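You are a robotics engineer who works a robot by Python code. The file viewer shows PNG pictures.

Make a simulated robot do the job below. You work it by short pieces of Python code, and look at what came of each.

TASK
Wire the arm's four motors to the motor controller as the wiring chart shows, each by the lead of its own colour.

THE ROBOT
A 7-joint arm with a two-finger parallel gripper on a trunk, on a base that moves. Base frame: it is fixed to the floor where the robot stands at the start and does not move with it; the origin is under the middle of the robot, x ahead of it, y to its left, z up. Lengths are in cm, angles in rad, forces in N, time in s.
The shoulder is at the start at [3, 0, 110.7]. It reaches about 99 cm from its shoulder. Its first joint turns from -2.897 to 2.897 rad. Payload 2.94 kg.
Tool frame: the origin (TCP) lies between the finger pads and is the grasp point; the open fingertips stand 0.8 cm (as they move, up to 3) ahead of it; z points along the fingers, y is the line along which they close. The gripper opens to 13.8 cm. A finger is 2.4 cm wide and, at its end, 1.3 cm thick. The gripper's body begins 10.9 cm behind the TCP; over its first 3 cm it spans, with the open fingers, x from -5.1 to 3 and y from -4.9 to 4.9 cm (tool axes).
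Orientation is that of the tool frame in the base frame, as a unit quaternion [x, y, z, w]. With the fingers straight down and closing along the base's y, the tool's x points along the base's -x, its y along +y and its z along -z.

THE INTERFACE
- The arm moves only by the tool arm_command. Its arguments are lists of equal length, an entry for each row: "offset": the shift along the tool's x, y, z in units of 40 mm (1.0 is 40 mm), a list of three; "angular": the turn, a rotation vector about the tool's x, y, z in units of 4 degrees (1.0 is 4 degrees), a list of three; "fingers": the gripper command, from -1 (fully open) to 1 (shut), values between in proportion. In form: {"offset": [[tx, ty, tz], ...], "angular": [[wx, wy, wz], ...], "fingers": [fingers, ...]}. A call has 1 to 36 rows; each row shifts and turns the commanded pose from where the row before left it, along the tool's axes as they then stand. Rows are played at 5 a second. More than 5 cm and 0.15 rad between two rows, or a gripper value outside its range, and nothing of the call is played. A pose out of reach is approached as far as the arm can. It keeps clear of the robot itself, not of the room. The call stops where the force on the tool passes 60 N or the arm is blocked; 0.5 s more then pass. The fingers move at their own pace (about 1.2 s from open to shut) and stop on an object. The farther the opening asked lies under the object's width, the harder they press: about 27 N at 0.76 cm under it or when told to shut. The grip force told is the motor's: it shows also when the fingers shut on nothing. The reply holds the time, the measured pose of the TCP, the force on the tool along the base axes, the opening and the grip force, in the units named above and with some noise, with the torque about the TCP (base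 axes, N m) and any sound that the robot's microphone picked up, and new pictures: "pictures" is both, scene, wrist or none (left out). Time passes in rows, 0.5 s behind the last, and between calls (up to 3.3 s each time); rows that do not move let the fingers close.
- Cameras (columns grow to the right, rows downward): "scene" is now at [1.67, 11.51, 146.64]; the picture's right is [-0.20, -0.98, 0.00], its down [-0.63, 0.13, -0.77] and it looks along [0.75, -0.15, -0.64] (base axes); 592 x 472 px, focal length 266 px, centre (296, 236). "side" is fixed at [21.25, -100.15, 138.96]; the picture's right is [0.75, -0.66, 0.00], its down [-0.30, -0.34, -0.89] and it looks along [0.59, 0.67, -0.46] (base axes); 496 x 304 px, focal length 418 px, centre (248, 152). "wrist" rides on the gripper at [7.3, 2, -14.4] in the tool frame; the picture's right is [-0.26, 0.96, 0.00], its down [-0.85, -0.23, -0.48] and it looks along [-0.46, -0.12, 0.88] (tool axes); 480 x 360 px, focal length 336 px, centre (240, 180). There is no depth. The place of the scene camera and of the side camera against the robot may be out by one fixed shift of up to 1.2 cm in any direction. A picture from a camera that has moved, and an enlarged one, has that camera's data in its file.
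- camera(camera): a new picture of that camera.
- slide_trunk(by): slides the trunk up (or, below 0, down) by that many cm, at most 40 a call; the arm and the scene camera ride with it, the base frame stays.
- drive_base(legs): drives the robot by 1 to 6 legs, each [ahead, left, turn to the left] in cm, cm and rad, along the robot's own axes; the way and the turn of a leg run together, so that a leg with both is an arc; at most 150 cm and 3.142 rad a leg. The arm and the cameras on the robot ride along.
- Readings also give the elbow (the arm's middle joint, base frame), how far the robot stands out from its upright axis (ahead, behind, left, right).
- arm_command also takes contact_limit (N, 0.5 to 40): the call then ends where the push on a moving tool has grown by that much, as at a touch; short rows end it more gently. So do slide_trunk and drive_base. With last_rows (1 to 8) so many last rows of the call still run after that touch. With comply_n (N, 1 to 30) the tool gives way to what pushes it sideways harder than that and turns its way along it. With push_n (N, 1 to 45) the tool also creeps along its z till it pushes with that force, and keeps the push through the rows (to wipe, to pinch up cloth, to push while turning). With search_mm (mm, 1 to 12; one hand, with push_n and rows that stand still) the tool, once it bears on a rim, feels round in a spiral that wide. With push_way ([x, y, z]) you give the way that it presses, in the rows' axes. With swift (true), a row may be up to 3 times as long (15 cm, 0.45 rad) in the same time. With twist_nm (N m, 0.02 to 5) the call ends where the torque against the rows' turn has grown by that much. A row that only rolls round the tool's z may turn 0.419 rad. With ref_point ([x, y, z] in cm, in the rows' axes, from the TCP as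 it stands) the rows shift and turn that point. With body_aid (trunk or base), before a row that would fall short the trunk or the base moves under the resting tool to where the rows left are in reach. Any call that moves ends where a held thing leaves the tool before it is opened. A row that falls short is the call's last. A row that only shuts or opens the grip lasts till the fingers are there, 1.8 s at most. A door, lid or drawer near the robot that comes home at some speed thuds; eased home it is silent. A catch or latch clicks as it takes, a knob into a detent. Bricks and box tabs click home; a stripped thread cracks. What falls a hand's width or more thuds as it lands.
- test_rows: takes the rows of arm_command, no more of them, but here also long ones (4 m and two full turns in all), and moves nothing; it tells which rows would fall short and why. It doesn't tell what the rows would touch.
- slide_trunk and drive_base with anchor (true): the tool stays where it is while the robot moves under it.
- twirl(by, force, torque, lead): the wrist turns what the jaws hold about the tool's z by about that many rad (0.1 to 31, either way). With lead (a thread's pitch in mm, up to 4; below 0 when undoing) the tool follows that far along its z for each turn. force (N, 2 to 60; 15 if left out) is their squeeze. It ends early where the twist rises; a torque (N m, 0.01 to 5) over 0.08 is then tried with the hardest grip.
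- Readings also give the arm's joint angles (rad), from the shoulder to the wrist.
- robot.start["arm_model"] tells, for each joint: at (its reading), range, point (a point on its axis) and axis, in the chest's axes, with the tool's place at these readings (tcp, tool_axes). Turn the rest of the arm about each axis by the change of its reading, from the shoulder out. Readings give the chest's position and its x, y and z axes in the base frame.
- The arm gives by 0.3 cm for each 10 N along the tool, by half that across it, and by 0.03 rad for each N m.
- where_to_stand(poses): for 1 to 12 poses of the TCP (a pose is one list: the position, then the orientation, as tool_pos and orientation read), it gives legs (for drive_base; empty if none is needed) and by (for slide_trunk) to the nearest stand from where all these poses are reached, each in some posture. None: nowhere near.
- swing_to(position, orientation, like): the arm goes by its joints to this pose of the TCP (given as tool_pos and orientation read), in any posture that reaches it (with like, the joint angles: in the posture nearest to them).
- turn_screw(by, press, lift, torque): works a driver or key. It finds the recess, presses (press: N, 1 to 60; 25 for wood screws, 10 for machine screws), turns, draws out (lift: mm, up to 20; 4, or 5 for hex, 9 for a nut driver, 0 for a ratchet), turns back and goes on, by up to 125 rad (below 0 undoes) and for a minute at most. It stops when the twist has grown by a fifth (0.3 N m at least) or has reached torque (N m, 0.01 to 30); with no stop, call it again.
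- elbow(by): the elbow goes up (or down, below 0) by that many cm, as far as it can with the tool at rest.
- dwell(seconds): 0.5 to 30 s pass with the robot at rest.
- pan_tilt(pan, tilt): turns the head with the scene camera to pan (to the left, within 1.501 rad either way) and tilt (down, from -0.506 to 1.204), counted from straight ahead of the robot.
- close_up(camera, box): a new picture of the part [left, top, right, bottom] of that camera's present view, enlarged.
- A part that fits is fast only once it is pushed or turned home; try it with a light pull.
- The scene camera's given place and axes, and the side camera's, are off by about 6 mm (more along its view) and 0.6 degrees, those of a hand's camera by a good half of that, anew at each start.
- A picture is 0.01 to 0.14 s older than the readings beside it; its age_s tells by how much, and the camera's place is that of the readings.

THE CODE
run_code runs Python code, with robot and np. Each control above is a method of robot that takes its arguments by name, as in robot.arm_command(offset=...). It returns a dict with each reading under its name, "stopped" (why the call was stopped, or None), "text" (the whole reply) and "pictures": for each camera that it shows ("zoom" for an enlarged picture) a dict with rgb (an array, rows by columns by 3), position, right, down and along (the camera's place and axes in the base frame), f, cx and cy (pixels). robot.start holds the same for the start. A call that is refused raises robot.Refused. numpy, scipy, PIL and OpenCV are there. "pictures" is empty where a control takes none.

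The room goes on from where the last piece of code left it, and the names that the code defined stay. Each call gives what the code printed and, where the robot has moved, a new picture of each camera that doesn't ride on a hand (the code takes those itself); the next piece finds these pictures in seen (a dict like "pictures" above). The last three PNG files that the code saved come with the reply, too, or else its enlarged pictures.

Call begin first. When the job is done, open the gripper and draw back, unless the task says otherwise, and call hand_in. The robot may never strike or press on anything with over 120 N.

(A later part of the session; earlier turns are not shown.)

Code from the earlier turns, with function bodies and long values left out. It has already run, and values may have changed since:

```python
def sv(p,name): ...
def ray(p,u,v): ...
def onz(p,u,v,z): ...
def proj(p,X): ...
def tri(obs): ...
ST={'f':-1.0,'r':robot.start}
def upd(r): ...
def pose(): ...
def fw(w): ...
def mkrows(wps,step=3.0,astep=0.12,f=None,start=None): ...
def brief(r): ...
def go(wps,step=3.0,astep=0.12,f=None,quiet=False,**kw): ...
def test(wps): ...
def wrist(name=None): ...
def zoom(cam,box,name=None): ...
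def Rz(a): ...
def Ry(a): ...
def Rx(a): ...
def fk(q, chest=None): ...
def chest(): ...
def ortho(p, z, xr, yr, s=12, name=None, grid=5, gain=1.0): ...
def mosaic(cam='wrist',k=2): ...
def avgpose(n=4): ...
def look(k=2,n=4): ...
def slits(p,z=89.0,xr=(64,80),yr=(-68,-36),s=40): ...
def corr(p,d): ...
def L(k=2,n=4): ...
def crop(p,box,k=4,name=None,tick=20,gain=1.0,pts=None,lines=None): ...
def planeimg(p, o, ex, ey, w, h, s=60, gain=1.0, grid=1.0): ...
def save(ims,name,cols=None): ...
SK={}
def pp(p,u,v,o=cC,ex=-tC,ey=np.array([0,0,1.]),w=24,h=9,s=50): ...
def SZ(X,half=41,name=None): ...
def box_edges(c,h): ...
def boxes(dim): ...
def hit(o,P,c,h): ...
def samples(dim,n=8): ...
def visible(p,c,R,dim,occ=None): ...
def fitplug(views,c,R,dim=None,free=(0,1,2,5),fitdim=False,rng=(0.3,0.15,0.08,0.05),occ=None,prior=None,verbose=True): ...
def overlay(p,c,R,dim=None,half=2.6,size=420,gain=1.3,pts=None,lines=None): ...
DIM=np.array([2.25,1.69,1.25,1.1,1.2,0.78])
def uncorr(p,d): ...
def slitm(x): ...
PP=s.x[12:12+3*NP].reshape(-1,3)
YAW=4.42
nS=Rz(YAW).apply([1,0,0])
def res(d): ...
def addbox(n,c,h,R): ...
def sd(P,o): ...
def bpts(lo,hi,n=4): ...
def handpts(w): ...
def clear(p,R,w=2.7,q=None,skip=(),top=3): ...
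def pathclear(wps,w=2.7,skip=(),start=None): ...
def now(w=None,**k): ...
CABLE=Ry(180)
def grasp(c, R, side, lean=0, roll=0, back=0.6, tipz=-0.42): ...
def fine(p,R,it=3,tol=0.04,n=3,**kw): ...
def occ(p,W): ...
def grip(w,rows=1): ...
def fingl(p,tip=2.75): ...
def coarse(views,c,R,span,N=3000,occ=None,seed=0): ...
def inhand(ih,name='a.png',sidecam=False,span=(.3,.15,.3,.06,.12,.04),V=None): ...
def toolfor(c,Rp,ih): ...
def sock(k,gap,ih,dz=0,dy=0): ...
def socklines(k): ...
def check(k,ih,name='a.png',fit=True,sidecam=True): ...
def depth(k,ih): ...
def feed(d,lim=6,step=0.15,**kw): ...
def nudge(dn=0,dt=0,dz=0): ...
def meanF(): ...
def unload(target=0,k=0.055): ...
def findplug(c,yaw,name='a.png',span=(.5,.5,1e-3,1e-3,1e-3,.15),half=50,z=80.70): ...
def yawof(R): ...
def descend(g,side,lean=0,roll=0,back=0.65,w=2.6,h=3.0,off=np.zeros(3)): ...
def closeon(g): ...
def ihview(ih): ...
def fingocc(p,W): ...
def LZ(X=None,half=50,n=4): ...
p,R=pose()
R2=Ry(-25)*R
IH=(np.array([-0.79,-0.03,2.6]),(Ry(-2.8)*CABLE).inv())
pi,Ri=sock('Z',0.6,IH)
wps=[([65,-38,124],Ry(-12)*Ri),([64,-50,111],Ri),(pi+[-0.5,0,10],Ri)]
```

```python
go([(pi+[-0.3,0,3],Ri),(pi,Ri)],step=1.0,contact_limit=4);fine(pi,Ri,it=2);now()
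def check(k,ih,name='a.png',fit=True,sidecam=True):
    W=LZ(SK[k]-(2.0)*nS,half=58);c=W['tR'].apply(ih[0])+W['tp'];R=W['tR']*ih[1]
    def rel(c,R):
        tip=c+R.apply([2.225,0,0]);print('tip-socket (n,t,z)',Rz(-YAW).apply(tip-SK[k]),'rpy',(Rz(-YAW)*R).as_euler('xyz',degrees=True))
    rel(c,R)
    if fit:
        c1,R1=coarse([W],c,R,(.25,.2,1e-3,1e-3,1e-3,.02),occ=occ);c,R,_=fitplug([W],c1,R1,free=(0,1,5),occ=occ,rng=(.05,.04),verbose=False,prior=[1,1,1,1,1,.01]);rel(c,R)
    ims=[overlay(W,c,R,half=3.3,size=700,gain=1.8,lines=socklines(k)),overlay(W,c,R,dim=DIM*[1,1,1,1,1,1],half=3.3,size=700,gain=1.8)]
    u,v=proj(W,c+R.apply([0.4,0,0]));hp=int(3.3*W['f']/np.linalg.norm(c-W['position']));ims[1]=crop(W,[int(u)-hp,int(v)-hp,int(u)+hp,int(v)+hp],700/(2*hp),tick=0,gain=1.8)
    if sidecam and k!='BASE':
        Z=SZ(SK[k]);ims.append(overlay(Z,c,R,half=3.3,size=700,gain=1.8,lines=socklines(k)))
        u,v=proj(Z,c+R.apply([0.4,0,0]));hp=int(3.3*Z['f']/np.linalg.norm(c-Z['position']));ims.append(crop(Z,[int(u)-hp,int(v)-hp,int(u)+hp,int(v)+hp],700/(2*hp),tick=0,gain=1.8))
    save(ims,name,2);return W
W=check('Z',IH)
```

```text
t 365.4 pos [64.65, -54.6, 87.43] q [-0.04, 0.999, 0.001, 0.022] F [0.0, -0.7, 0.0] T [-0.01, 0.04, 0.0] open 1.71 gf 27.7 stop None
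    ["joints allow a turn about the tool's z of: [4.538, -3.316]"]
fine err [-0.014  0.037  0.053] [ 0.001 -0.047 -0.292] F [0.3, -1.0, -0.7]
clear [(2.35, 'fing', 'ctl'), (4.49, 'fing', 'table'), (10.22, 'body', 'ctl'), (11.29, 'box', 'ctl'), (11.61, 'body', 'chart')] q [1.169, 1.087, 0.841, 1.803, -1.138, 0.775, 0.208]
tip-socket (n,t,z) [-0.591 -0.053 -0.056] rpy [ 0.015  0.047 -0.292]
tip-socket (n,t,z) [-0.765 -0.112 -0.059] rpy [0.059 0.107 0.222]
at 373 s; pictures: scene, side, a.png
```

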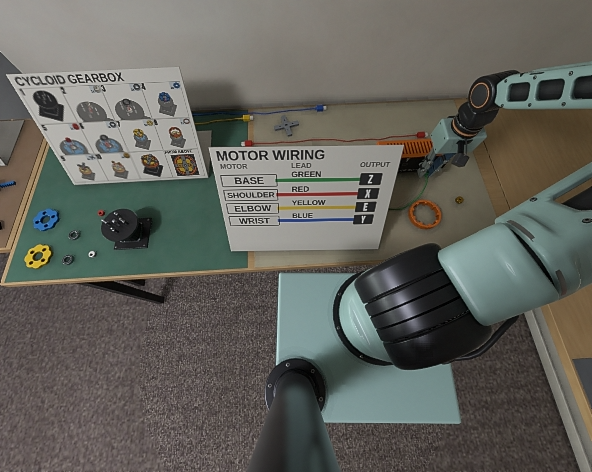

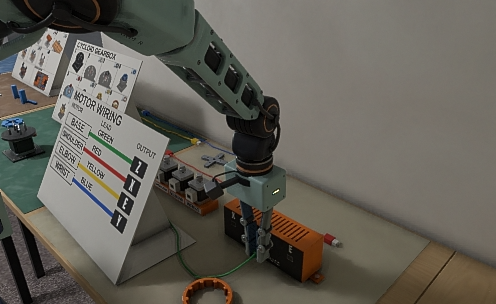

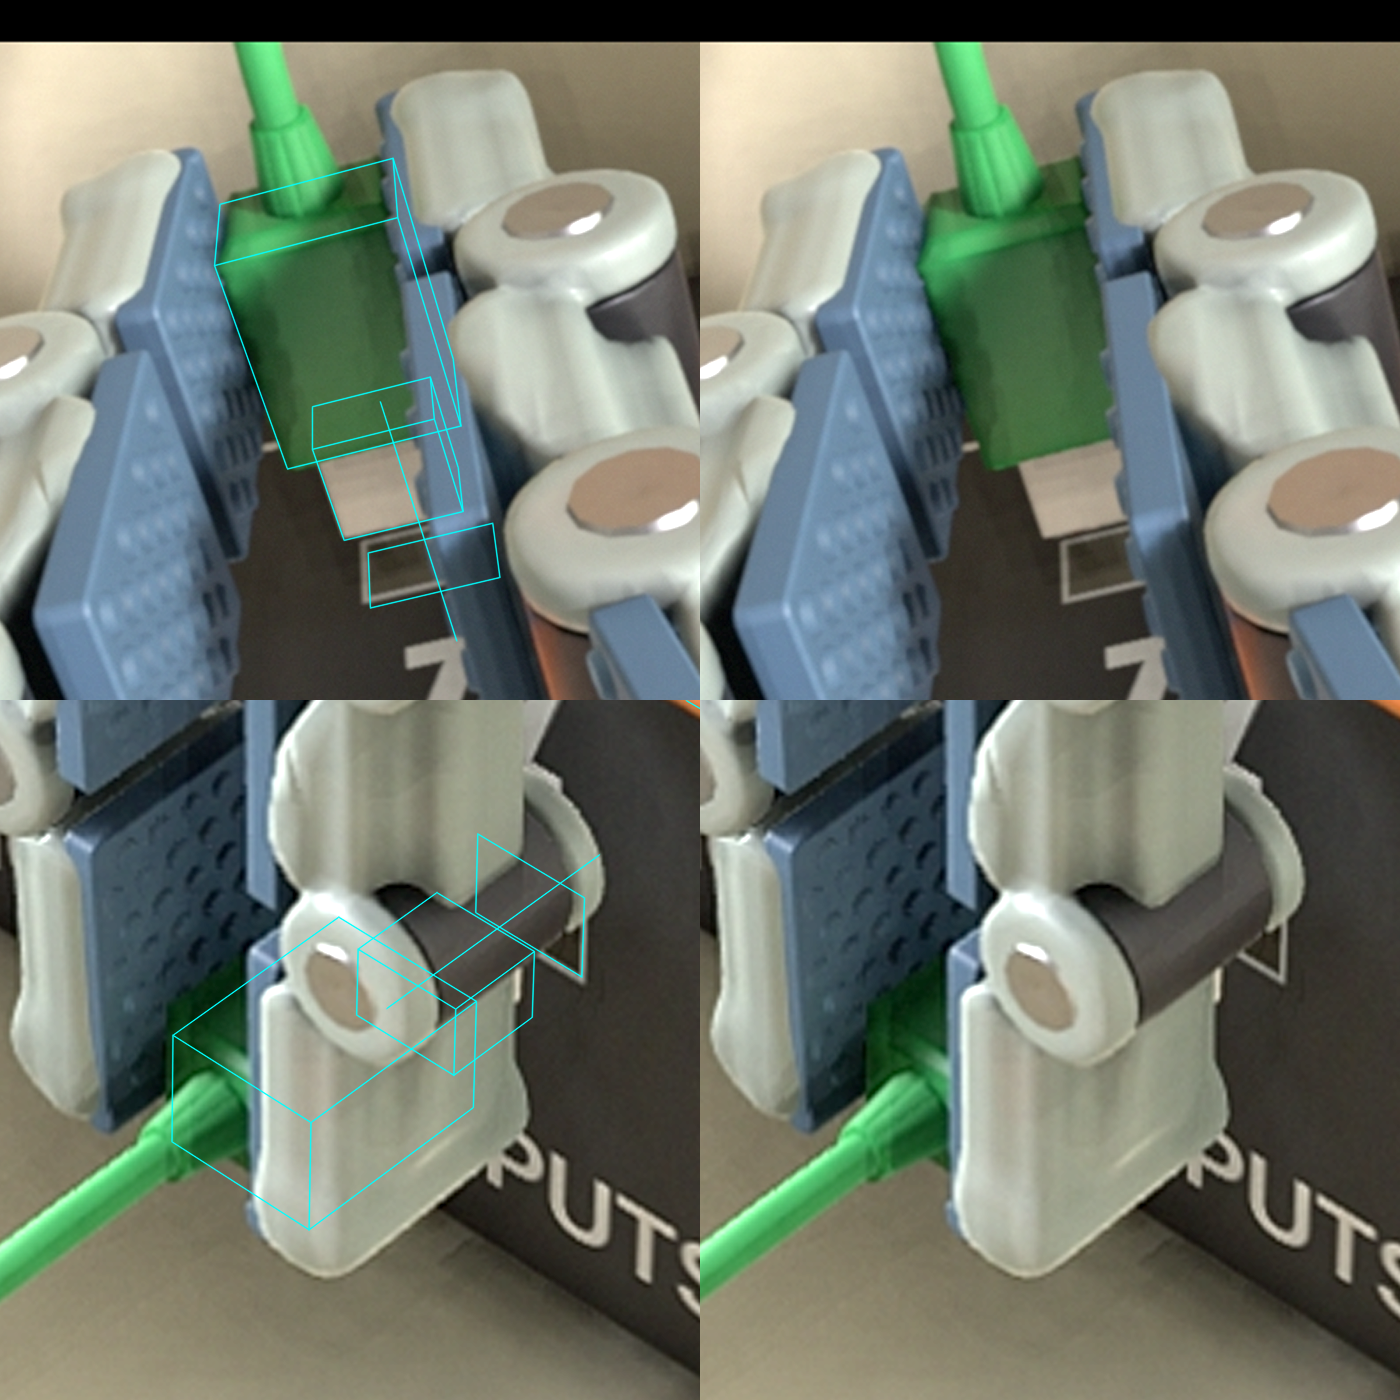

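```python
nudge(0.3,0.05,0);depth('Z',IH)
feed(1.2,5);depth('Z',IH)
W=check('Z',IH,fit=False)
```

```text
tip (n,t,z) [-0.25   0.081  0.107] F(n,t,z) [-0.583  0.246 -0.5  ] ['mean force: [-0.12, 0.04, -0.13]']
t 377.0 pos [65.98, -54.49, 87.26] q [-0.037, 0.999, 0.001, 0.021] F [-2.7, -0.2, -1.8] T [-0.04, 0.16, -0.02] open 1.71 gf 26.5 stop None
    ["joints allow a turn about the tool's z of: [4.363, -3.316]"]
tip (n,t,z) [ 0.753  0.16  -0.165] F(n,t,z) [-3.405  0.063 -2.3  ] ['mean force: [-4.23, -1.03, -2.16]']
tip-socket (n,t,z) [ 0.753  0.16  -0.165] rpy [ 0.025  0.391 -0.177]
at 381 s; pictures: scene, side, a.png
```

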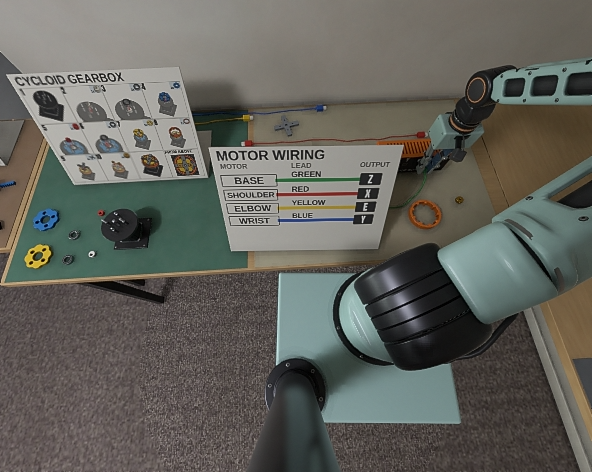

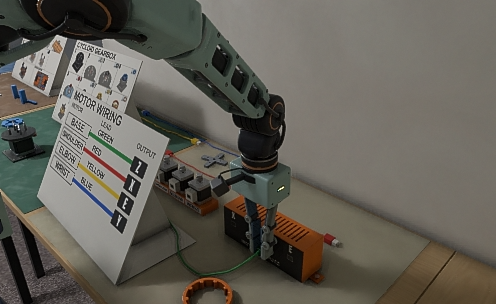

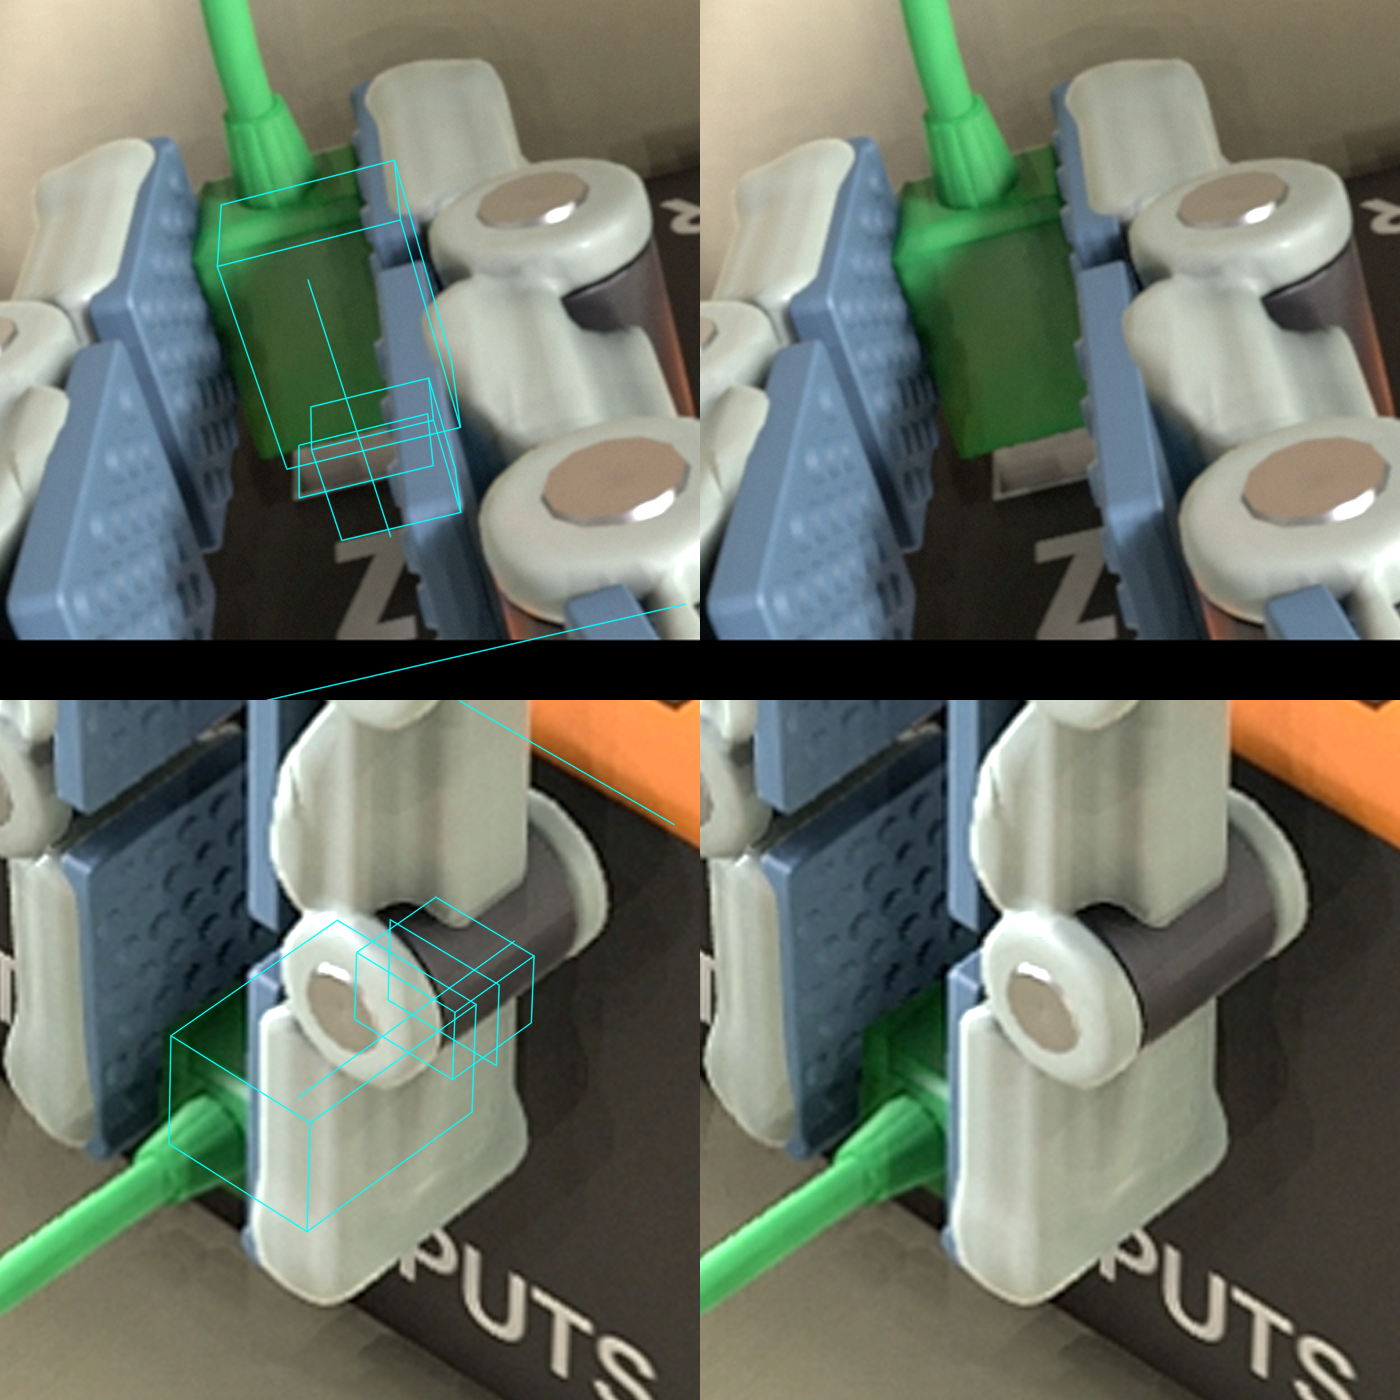

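```python
def pushhome(k,ih,maxF=17):
    for i in range(7):
        r=feed(0.3,12,step=0.1);snap='snap' in r['text'] or 'click' in r['text'];F=meanF();print('  F',F)
        if snap: print('SNAP');break
        if F[0]<-maxF: print('too much force');break
        if abs(F[2])>2.5 or abs(F[1])>2.5: nudge(0,np.clip(F[1]*.02,-.1,.1),np.clip(F[2]*.025,-.12,.12))
    depth(k,ih);return snap
ok=pushhome('Z',IH)
if ok:
    feed(0.2,8,step=0.1);depth('Z',IH)
    unload(3.0);depth('Z',IH);unload();depth('Z',IH)
W=check('Z',IH,fit=False)
```

```text
t 381.5 pos [66.05, -54.53, 87.29] q [-0.037, 0.999, 0.0, 0.018] F [-6.9, 0.0, -1.4] T [-0.03, 0.23, 0.0] open 1.71 gf 27.0 stop None
    ["joints allow a turn about the tool's z of: [4.363, -3.316]"]
  F [-7.072 -0.396 -1.05 ]
t 383.4 pos [66.15, -54.54, 87.31] q [-0.038, 0.999, 0.001, 0.017] F [-11.0, -0.3, -0.7] T [-0.02, 0.25, 0.03] open 1.71 gf 27.0 stop None
    ["joints allow a turn about the tool's z of: [4.363, -3.316]"]
  F [-10.459   0.287  -0.47 ]
t 385.4 pos [66.43, -54.48, 87.34] q [-0.04, 0.999, 0.001, 0.018] F [-9.9, 0.3, -1.1] T [-0.01, 0.23, 0.02] open 1.71 gf 27.1 stop None
    ["joints allow a turn about the tool's z of: [4.363, -3.316]", 'heard: snap']
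  F [-9.397  0.797 -1.03 ]
SNAP
tip (n,t,z) [ 1.221  0.152 -0.103] F(n,t,z) [-9.84   1.162 -1.9  ] ['mean force: [-9.35, -0.35, -1.15]']
t 388.5 pos [66.57, -54.57, 87.33] q [-0.039, 0.999, 0.0, 0.016] F [-12.4, -0.7, -0.5] T [0.04, 0.28, 0.02] open 1.71 gf 26.5 stop None
    ["joints allow a turn about the tool's z of: [4.363, -3.316]"]
tip (n,t,z) [ 1.299  0.033 -0.126] F(n,t,z) [-12.148   1.14   -0.6  ] ['mean force: [-12.39, -0.23, 0.42]']
F [ 4.505 -0.629 -0.29 ]
tip (n,t,z) [ 1.306  0.041 -0.107] F(n,t,z) [ 3.612  0.022 -0.6  ] ['mean force: [3.17, -0.43, 0.42]']
F [ 0.587 -0.316  0.54 ]
tip (n,t,z) [ 1.305  0.041 -0.11 ] F(n,t,z) [0.437 0.468 0.7  ] ['mean force: [0.15, 0.77, 0.26]']
tip-socket (n,t,z) [ 1.305  0.041 -0.11 ] rpy [-0.115 -0.062  0.163]
at 406 s; pictures: scene, side, a.png
```

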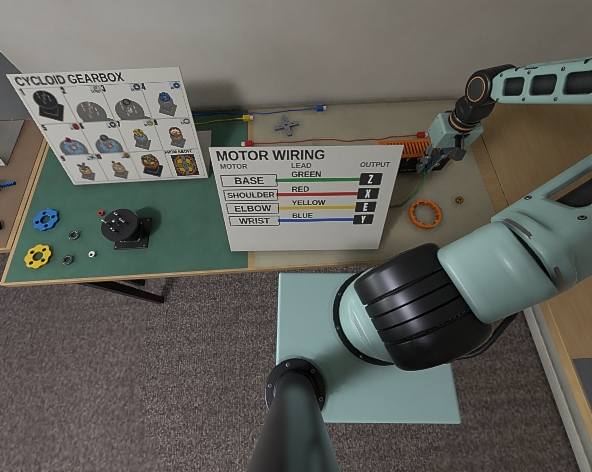

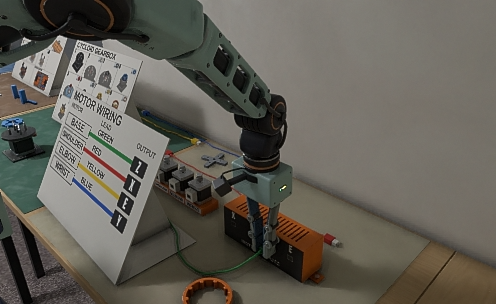

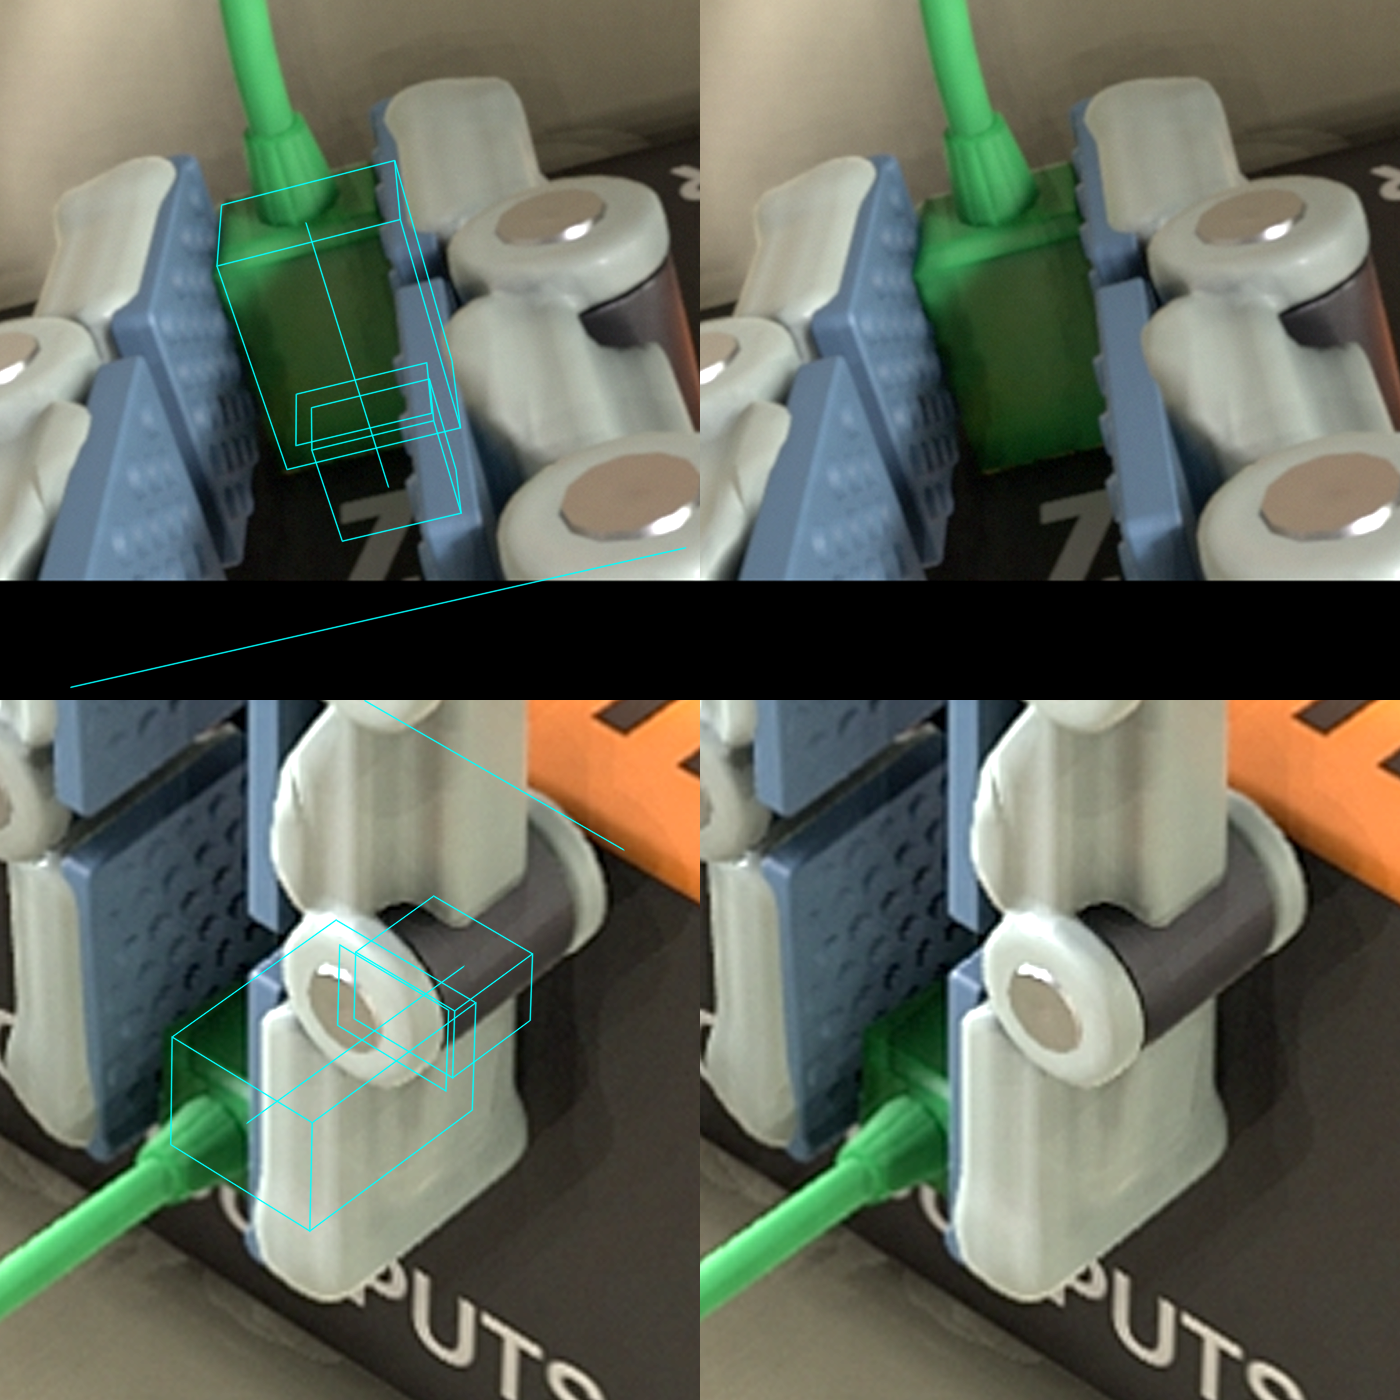

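```python
grip(2.7)
p,R=pose()
go([(p+[-0.3,0,3],R),(p+[-0.8,0,8],R)],step=1,contact_limit=5)
Z=SZ(SK['Z'],50);crop(Z,[0,0,496,304],2,'b.png',tick=0,gain=1.7)
rR=(PP[3].copy(),Rz(-85.6));pg,Rg=grasp(*rR,CABLE,lean=-2)
wps=[([70,-56,98],Rz(-30)*R),(pg+[0,0,12],Rg),(pg+[0,0,7],Rg)];pathclear(wps,3);test(wps+[(pg,Rg)])
go(wps,f=fw(3.2),step=2);now()
rR=findplug(rR[0],-85.6)
```

```text
t 406.4 pos [66.52, -54.58, 87.28] q [-0.04, 0.999, 0.0, 0.025] F [0.1, -0.4, 0.5] T [0.02, -0.01, 0.01] open 2.73 gf 0.1 stop None
    ['mean force: [0.01, 0.21, -0.08]', "joints allow a turn about the tool's z of: [4.363, -3.316]"]
t 410.1 pos [65.67, -54.58, 95.16] q [-0.039, 0.999, 0.0, 0.026] F [0.0, -0.5, -0.2] T [0.01, -0.03, 0.0] open 2.73 gf 0.0 stop None
    ["joints allow a turn about the tool's z of: [4.363, -3.316]"]
 -> [ 70. -56.  98.] [(4.81, 'fing', 'ctl'), (11.78, 'cam', 'chart'), (12.18, 'body', 'chart')]
 -> [ 82.986 -57.519  95.049] [(5.12, 'fing', 'ctl'), (11.75, 'wrist', 'wall'), (12.21, 'fing', 'table')]
 -> [ 82.986 -57.519  90.049] [(4.84, 'fing', 'ctl'), (7.21, 'fing', 'table'), (11.75, 'wrist', 'wall')]
every row is in reach
t 413.8 pos [83.09, -57.6, 90.06] q [0.679, 0.734, -0.011, 0.01] F [0.6, 0.6, 0.1] T [0.01, 0.0, -0.01] open 3.19 gf 0.2 stop None
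    ["joints allow a turn about the tool's z of: [1.745, -4.538]"]
clear [(4.85, 'fing', 'ctl'), (7.22, 'fing', 'table'), (11.59, 'wrist', 'wall'), (12.27, 'fore', 'wall'), (12.31, 'body', 'wall')] q [0.67, 1.307, 0.653, 0.864, -0.733, 1.138, 1.37]
fit [ 82.889 -58.393  80.7  ] rpy [  0.      0.    -85.977] n 104 med 0.004878938756210257 
in tool [-0.479 -0.245  9.386]
at 416 s; pictures: scene, side, b.png, a.png
```

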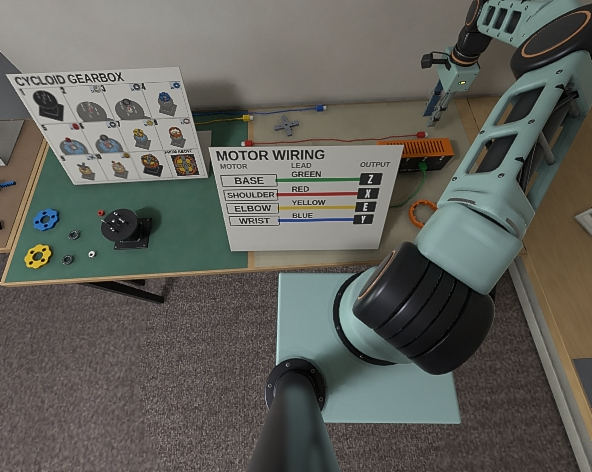

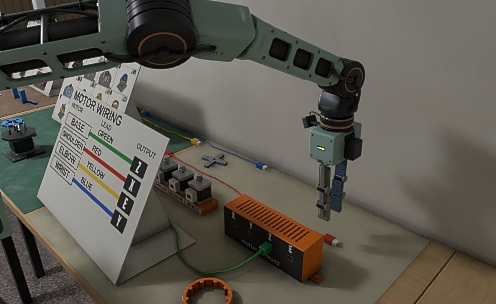

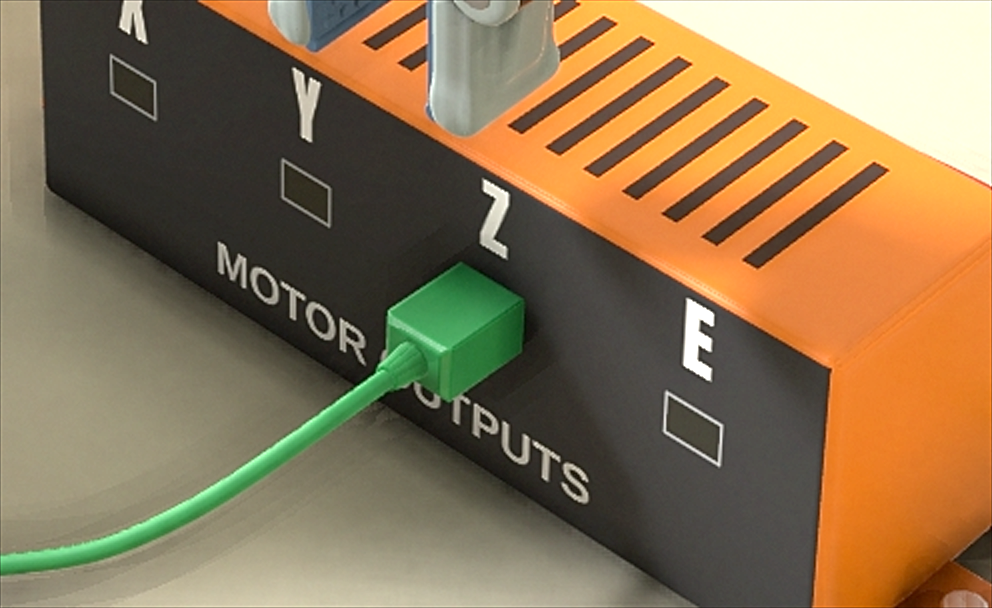

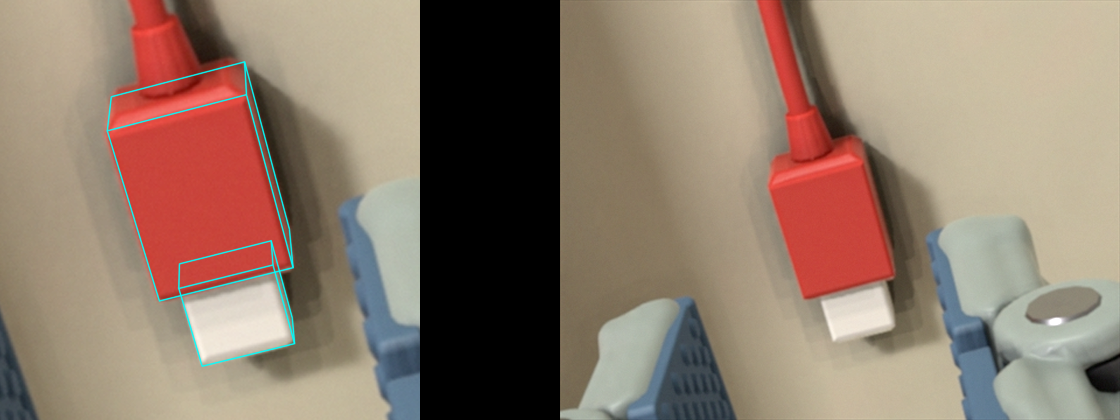

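```python
rR=descend(rR,CABLE,lean=-2,back=0.65)
def closeon(g):
    nudge(0,0,0.06);tp,tR,_,_=avgpose(2);grip(1.9);grip(None,2)
    ci=tR.inv().apply(g[0]-tp);Ri=tR.inv()*g[1];ci[1]=-0.04
    x=Ri.apply([1,0,0]);Ri=Rz(-np.degrees(np.arctan(x[1]/x[0])))*Ri
    W=LZ(n=2);c=W['tR'].apply(ci)+W['tp'];R=W['tR']*Ri
    c,R=coarse([W],c,R,(.15,.15,1e-3,1e-3,1e-3,.01),occ=occ);c,R,_=fitplug([W],c,R,free=(0,1,5),occ=occ,rng=(.04,.04),prior=[.2,.2,1,1,1,.005])
    ih=(W['tR'].inv().apply(c-W['tp']),W['tR'].inv()*R);print('in hand',ci,ih[0],ih[1].as_euler('xyz',degrees=True))
    return ih,overlay(W,c,R,gain=1.5)
IH,i1=closeon(rR)
p,R=pose();pi,Ri=sock('X',0.6,IH,dz=-0.08);print(pi)
wps=[(p+[0,1,5],R),([81,-52,97],R),([74,-47,100],Rz(35)*R)];pathclear(wps,1.7)
go(wps,step=1.5,contact_limit=4);now()
save([i1,ihview(IH)],'a.png')
pathclear([([66,-46.5,99],Ri),(pi+[0,-1,6],Ri),(pi,Ri)],1.7)
```

```text
fit [ 83.047 -58.305  80.7  ] rpy [  0.      0.    -86.737] n 55 med 0.006601288647796278 
in tool [-0.565  0.173  5.549]
t 422.4 pos [83.09, -57.45, 83.23] q [0.688, 0.725, -0.014, 0.013] F [-0.5, -0.5, 0.6] T [0.02, 0.0, 0.04] open 2.62 gf 0.2 stop stopped in row 9: the force on the tool changed by as much as was asked; the commanded pose now lies on the row's line, as far along as the tool got
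    ["joints allow a turn about the tool's z of: [1.745, -4.538]", "stopped in row 9: the force on the tool changed by as much as was asked; the commanded pose now lies on the row's line, as far along as the tool got"]
fit [ 82.942 -58.361  80.7  ] rpy [  0.      0.    -85.693] n 101 med 0.008093463416346614 
in tool [-0.797 -0.189  2.563]
t 426.5 pos [82.96, -57.58, 83.25] q [0.688, 0.725, -0.014, 0.013] F [0.8, -0.3, -0.4] T [0.03, -0.03, -0.02] open 1.9 gf 0.2 stop None
    ['mean force: [-0.13, -0.32, 0.13]', "joints allow a turn about the tool's z of: [1.745, -4.538]"]
t 427.3 pos [82.96, -57.58, 83.24] q [0.688, 0.725, -0.014, 0.013] F [-0.4, 0.4, 0.2] T [0.0, 0.0, 0.04] open 1.68 gf 26.8 stop None
    ['mean force: [-0.03, -0.06, -0.36]', "joints allow a turn about the tool's z of: [1.745, -4.538]"]
fit [ 82.857 -58.419  80.694] rpy [  0.069   0.064 -86.985] n 31 med 0.005168935052422027 
in hand [-0.676 -0.04   2.573] [-0.73  -0.14   2.576] [-179.792   -2.25   179.982]
[ 63.91  -44.269  87.31 ]
 -> [ 82.96  -56.585  88.24 ] [(1.64, 'fing', 'table'), (4.6, 'fing', 'ctl'), (7.64, 'body', 'ctl')]
 -> [ 81. -52.  97.] [(5.02, 'fing', 'ctl'), (6.64, 'fing', 'table'), (11.84, 'wrist', 'wall')]
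 -> [ 74. -47. 100.] [(7.35, 'fing', 'ctl'), (13.89, 'cam', 'chart'), (14.07, 'body', 'chart')]
t 438.5 pos [74.01, -46.86, 100.05] q [0.439, 0.898, -0.011, 0.017] F [-0.8, 0.7, -0.1] T [0.0, -0.03, -0.01] open 1.68 gf 27.2 stop None
    ["joints allow a turn about the tool's z of: [3.142, -4.363]"]
clear [(9.0, 'fing', 'ctl'), (13.93, 'cam', 'chart'), (13.99, 'body', 'chart'), (15.63, 'fing', 'chart'), (17.2, 'fing', 'table')] q [0.841, 0.873, 0.808, 1.59, -0.764, 0.986, 1.133]
 -> [ 66.  -46.5  99. ] [(6.33, 'body', 'chart'), (7.16, 'cam', 'chart'), (7.87, 'fing', 'chart')]
 -> [ 63.91  -45.269  93.31 ] [(3.12, 'body', 'chart'), (3.24, 'cam', 'chart'), (3.44, 'fing', 'ctl')]
 -> [ 63.91  -44.269  87.31 ] [(1.7, 'cam', 'chart'), (2.28, 'fing', 'ctl'), (2.66, 'body', 'chart')]
at 439 s; pictures: scene, side, a.png
```

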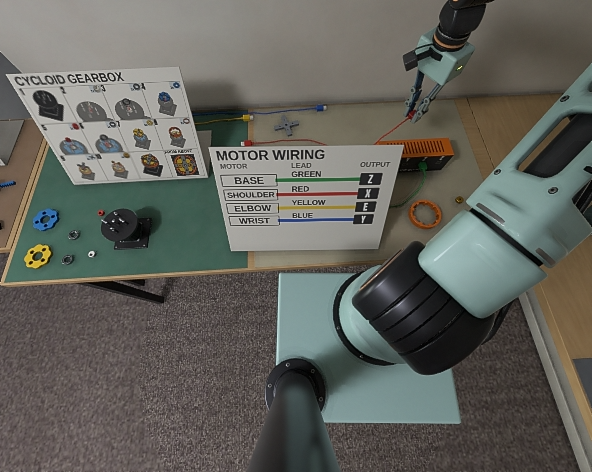

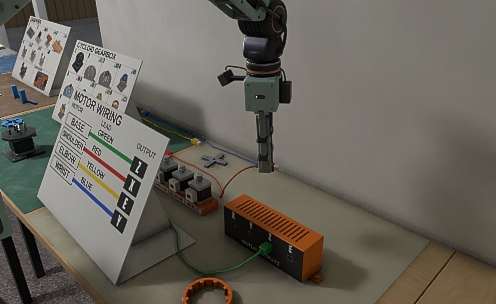

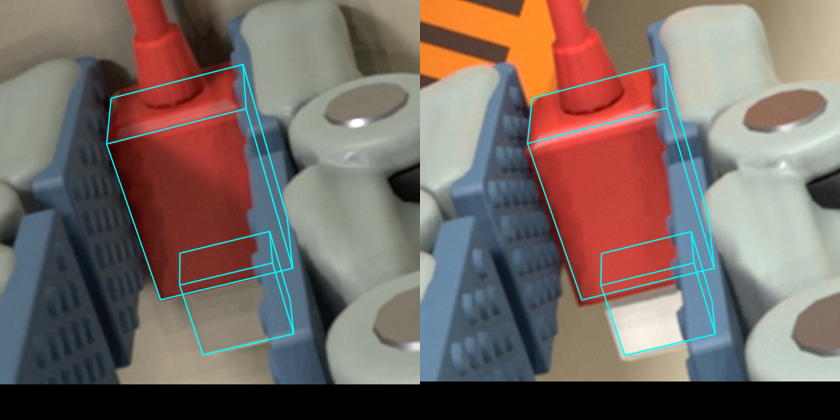

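```python
wps=[([66,-47,99],Ri),(pi+[0,-2,6],Ri),(pi+[0,-2,0.5],Ri),(pi,Ri)]
go(wps,step=1.2,contact_limit=4);fine(pi,Ri,it=2);now()
W=check('X',IH)
```

```text
t 448.2 pos [64.0, -44.36, 87.16] q [-0.04, 0.999, 0.0, 0.021] F [-0.8, -0.4, 0.5] T [-0.03, -0.01, -0.02] open 1.68 gf 27.1 stop None
    ["joints allow a turn about the tool's z of: [4.363, -3.491]"]
fine err [ 0.     0.001 -0.11 ] [-0.006  0.151 -0.278] F [-0.8, -0.1, -1.3]
clear [(1.66, 'cam', 'chart'), (2.28, 'fing', 'ctl'), (2.98, 'body', 'chart'), (4.33, 'wrist', 'chart'), (4.57, 'fing', 'table')] q [0.986, 0.993, 0.794, 1.99, -1.194, 0.675, 0.529]
tip-socket (n,t,z) [-0.595 -0.012  0.036] rpy [ 0.093 -0.126 -0.276]
tip-socket (n,t,z) [-0.73   0.027  0.034] rpy [ 0.066 -0.062  0.104]
at 456 s; pictures: scene, side, a.png
```

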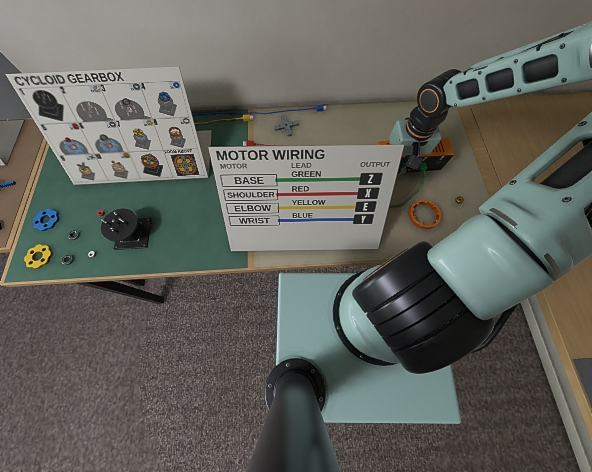

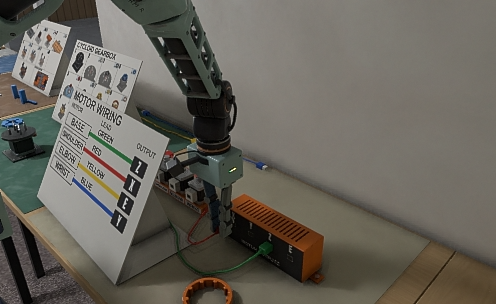

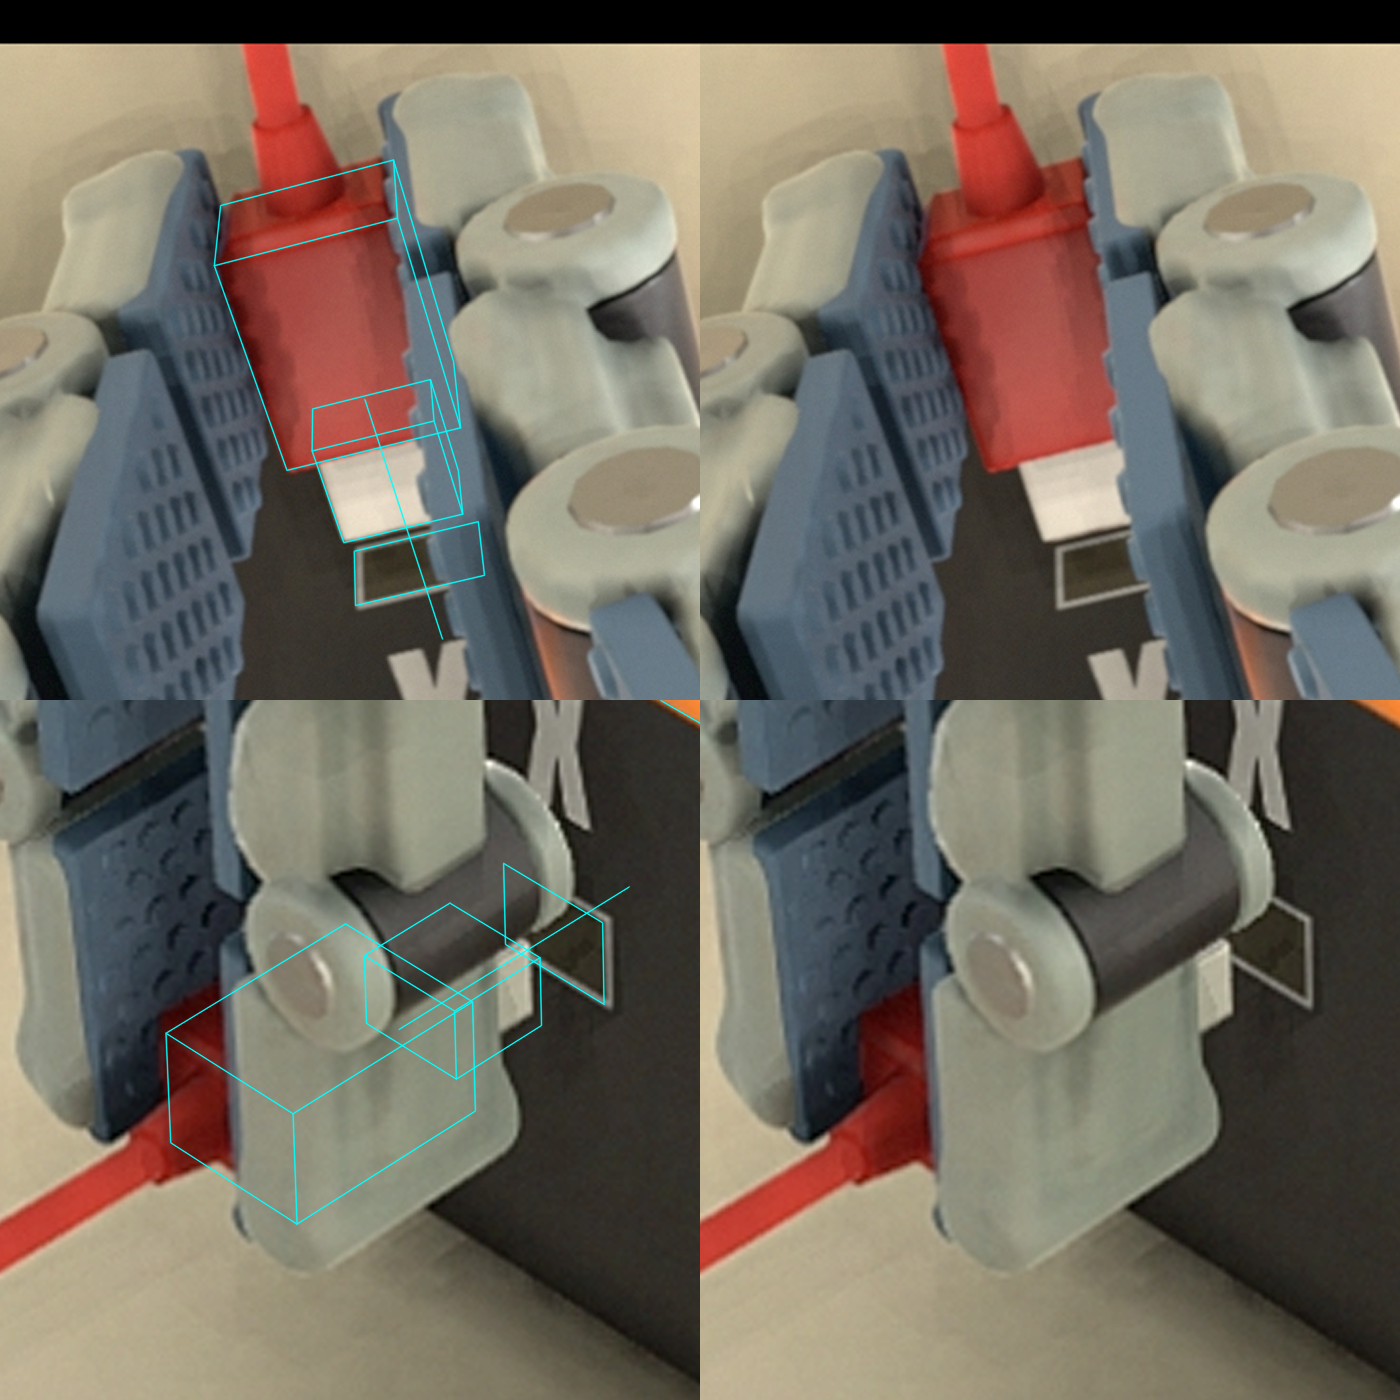

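```python
def insert(k,ih,dt=0,dz=0):
    nudge(0.3,dt,dz);depth(k,ih)
    feed(1.2,5);e=depth(k,ih)
    if e[0]<0.35: print('NOT ENTERED');return False
    ok=pushhome(k,ih)
    if ok:
        feed(0.2,8,step=0.1);depth(k,ih);unload(3.0);depth(k,ih);unload();depth(k,ih)
    return ok
ok=insert('X',IH,-0.05,-0.1);print(ok)
W=check('X',IH,fit=False)
```

```text
tip (n,t,z) [-0.191 -0.178 -0.128] F(n,t,z) [-0.291  0.123 -0.1  ] ['mean force: [0.46, -0.18, 0.05]']
t 459.8 pos [64.94, -44.34, 87.16] q [-0.036, 0.999, 0.0, 0.017] F [-0.7, 1.5, -0.4] T [0.04, 0.04, 0.09] open 1.68 gf 26.9 stop stopped in row 8: the force on the tool changed by as much as was asked; the commanded pose now lies on the row's line, as far along as the tool got
    ["joints allow a turn about the tool's z of: [4.363, -3.491]", "stopped in row 8: the force on the tool changed by as much as was asked; the commanded pose now lies on the row's line, as far along as the tool got"]
tip (n,t,z) [ 0.285 -0.178 -0.187] F(n,t,z) [-2.538  0.898 -2.1  ] ['mean force: [-1.42, 1.61, -2.77]']
NOT ENTERED
False
tip-socket (n,t,z) [ 0.285 -0.181 -0.187] rpy [ 0.249  0.298 -0.159]
at 463 s; pictures: scene, side, a.png
```

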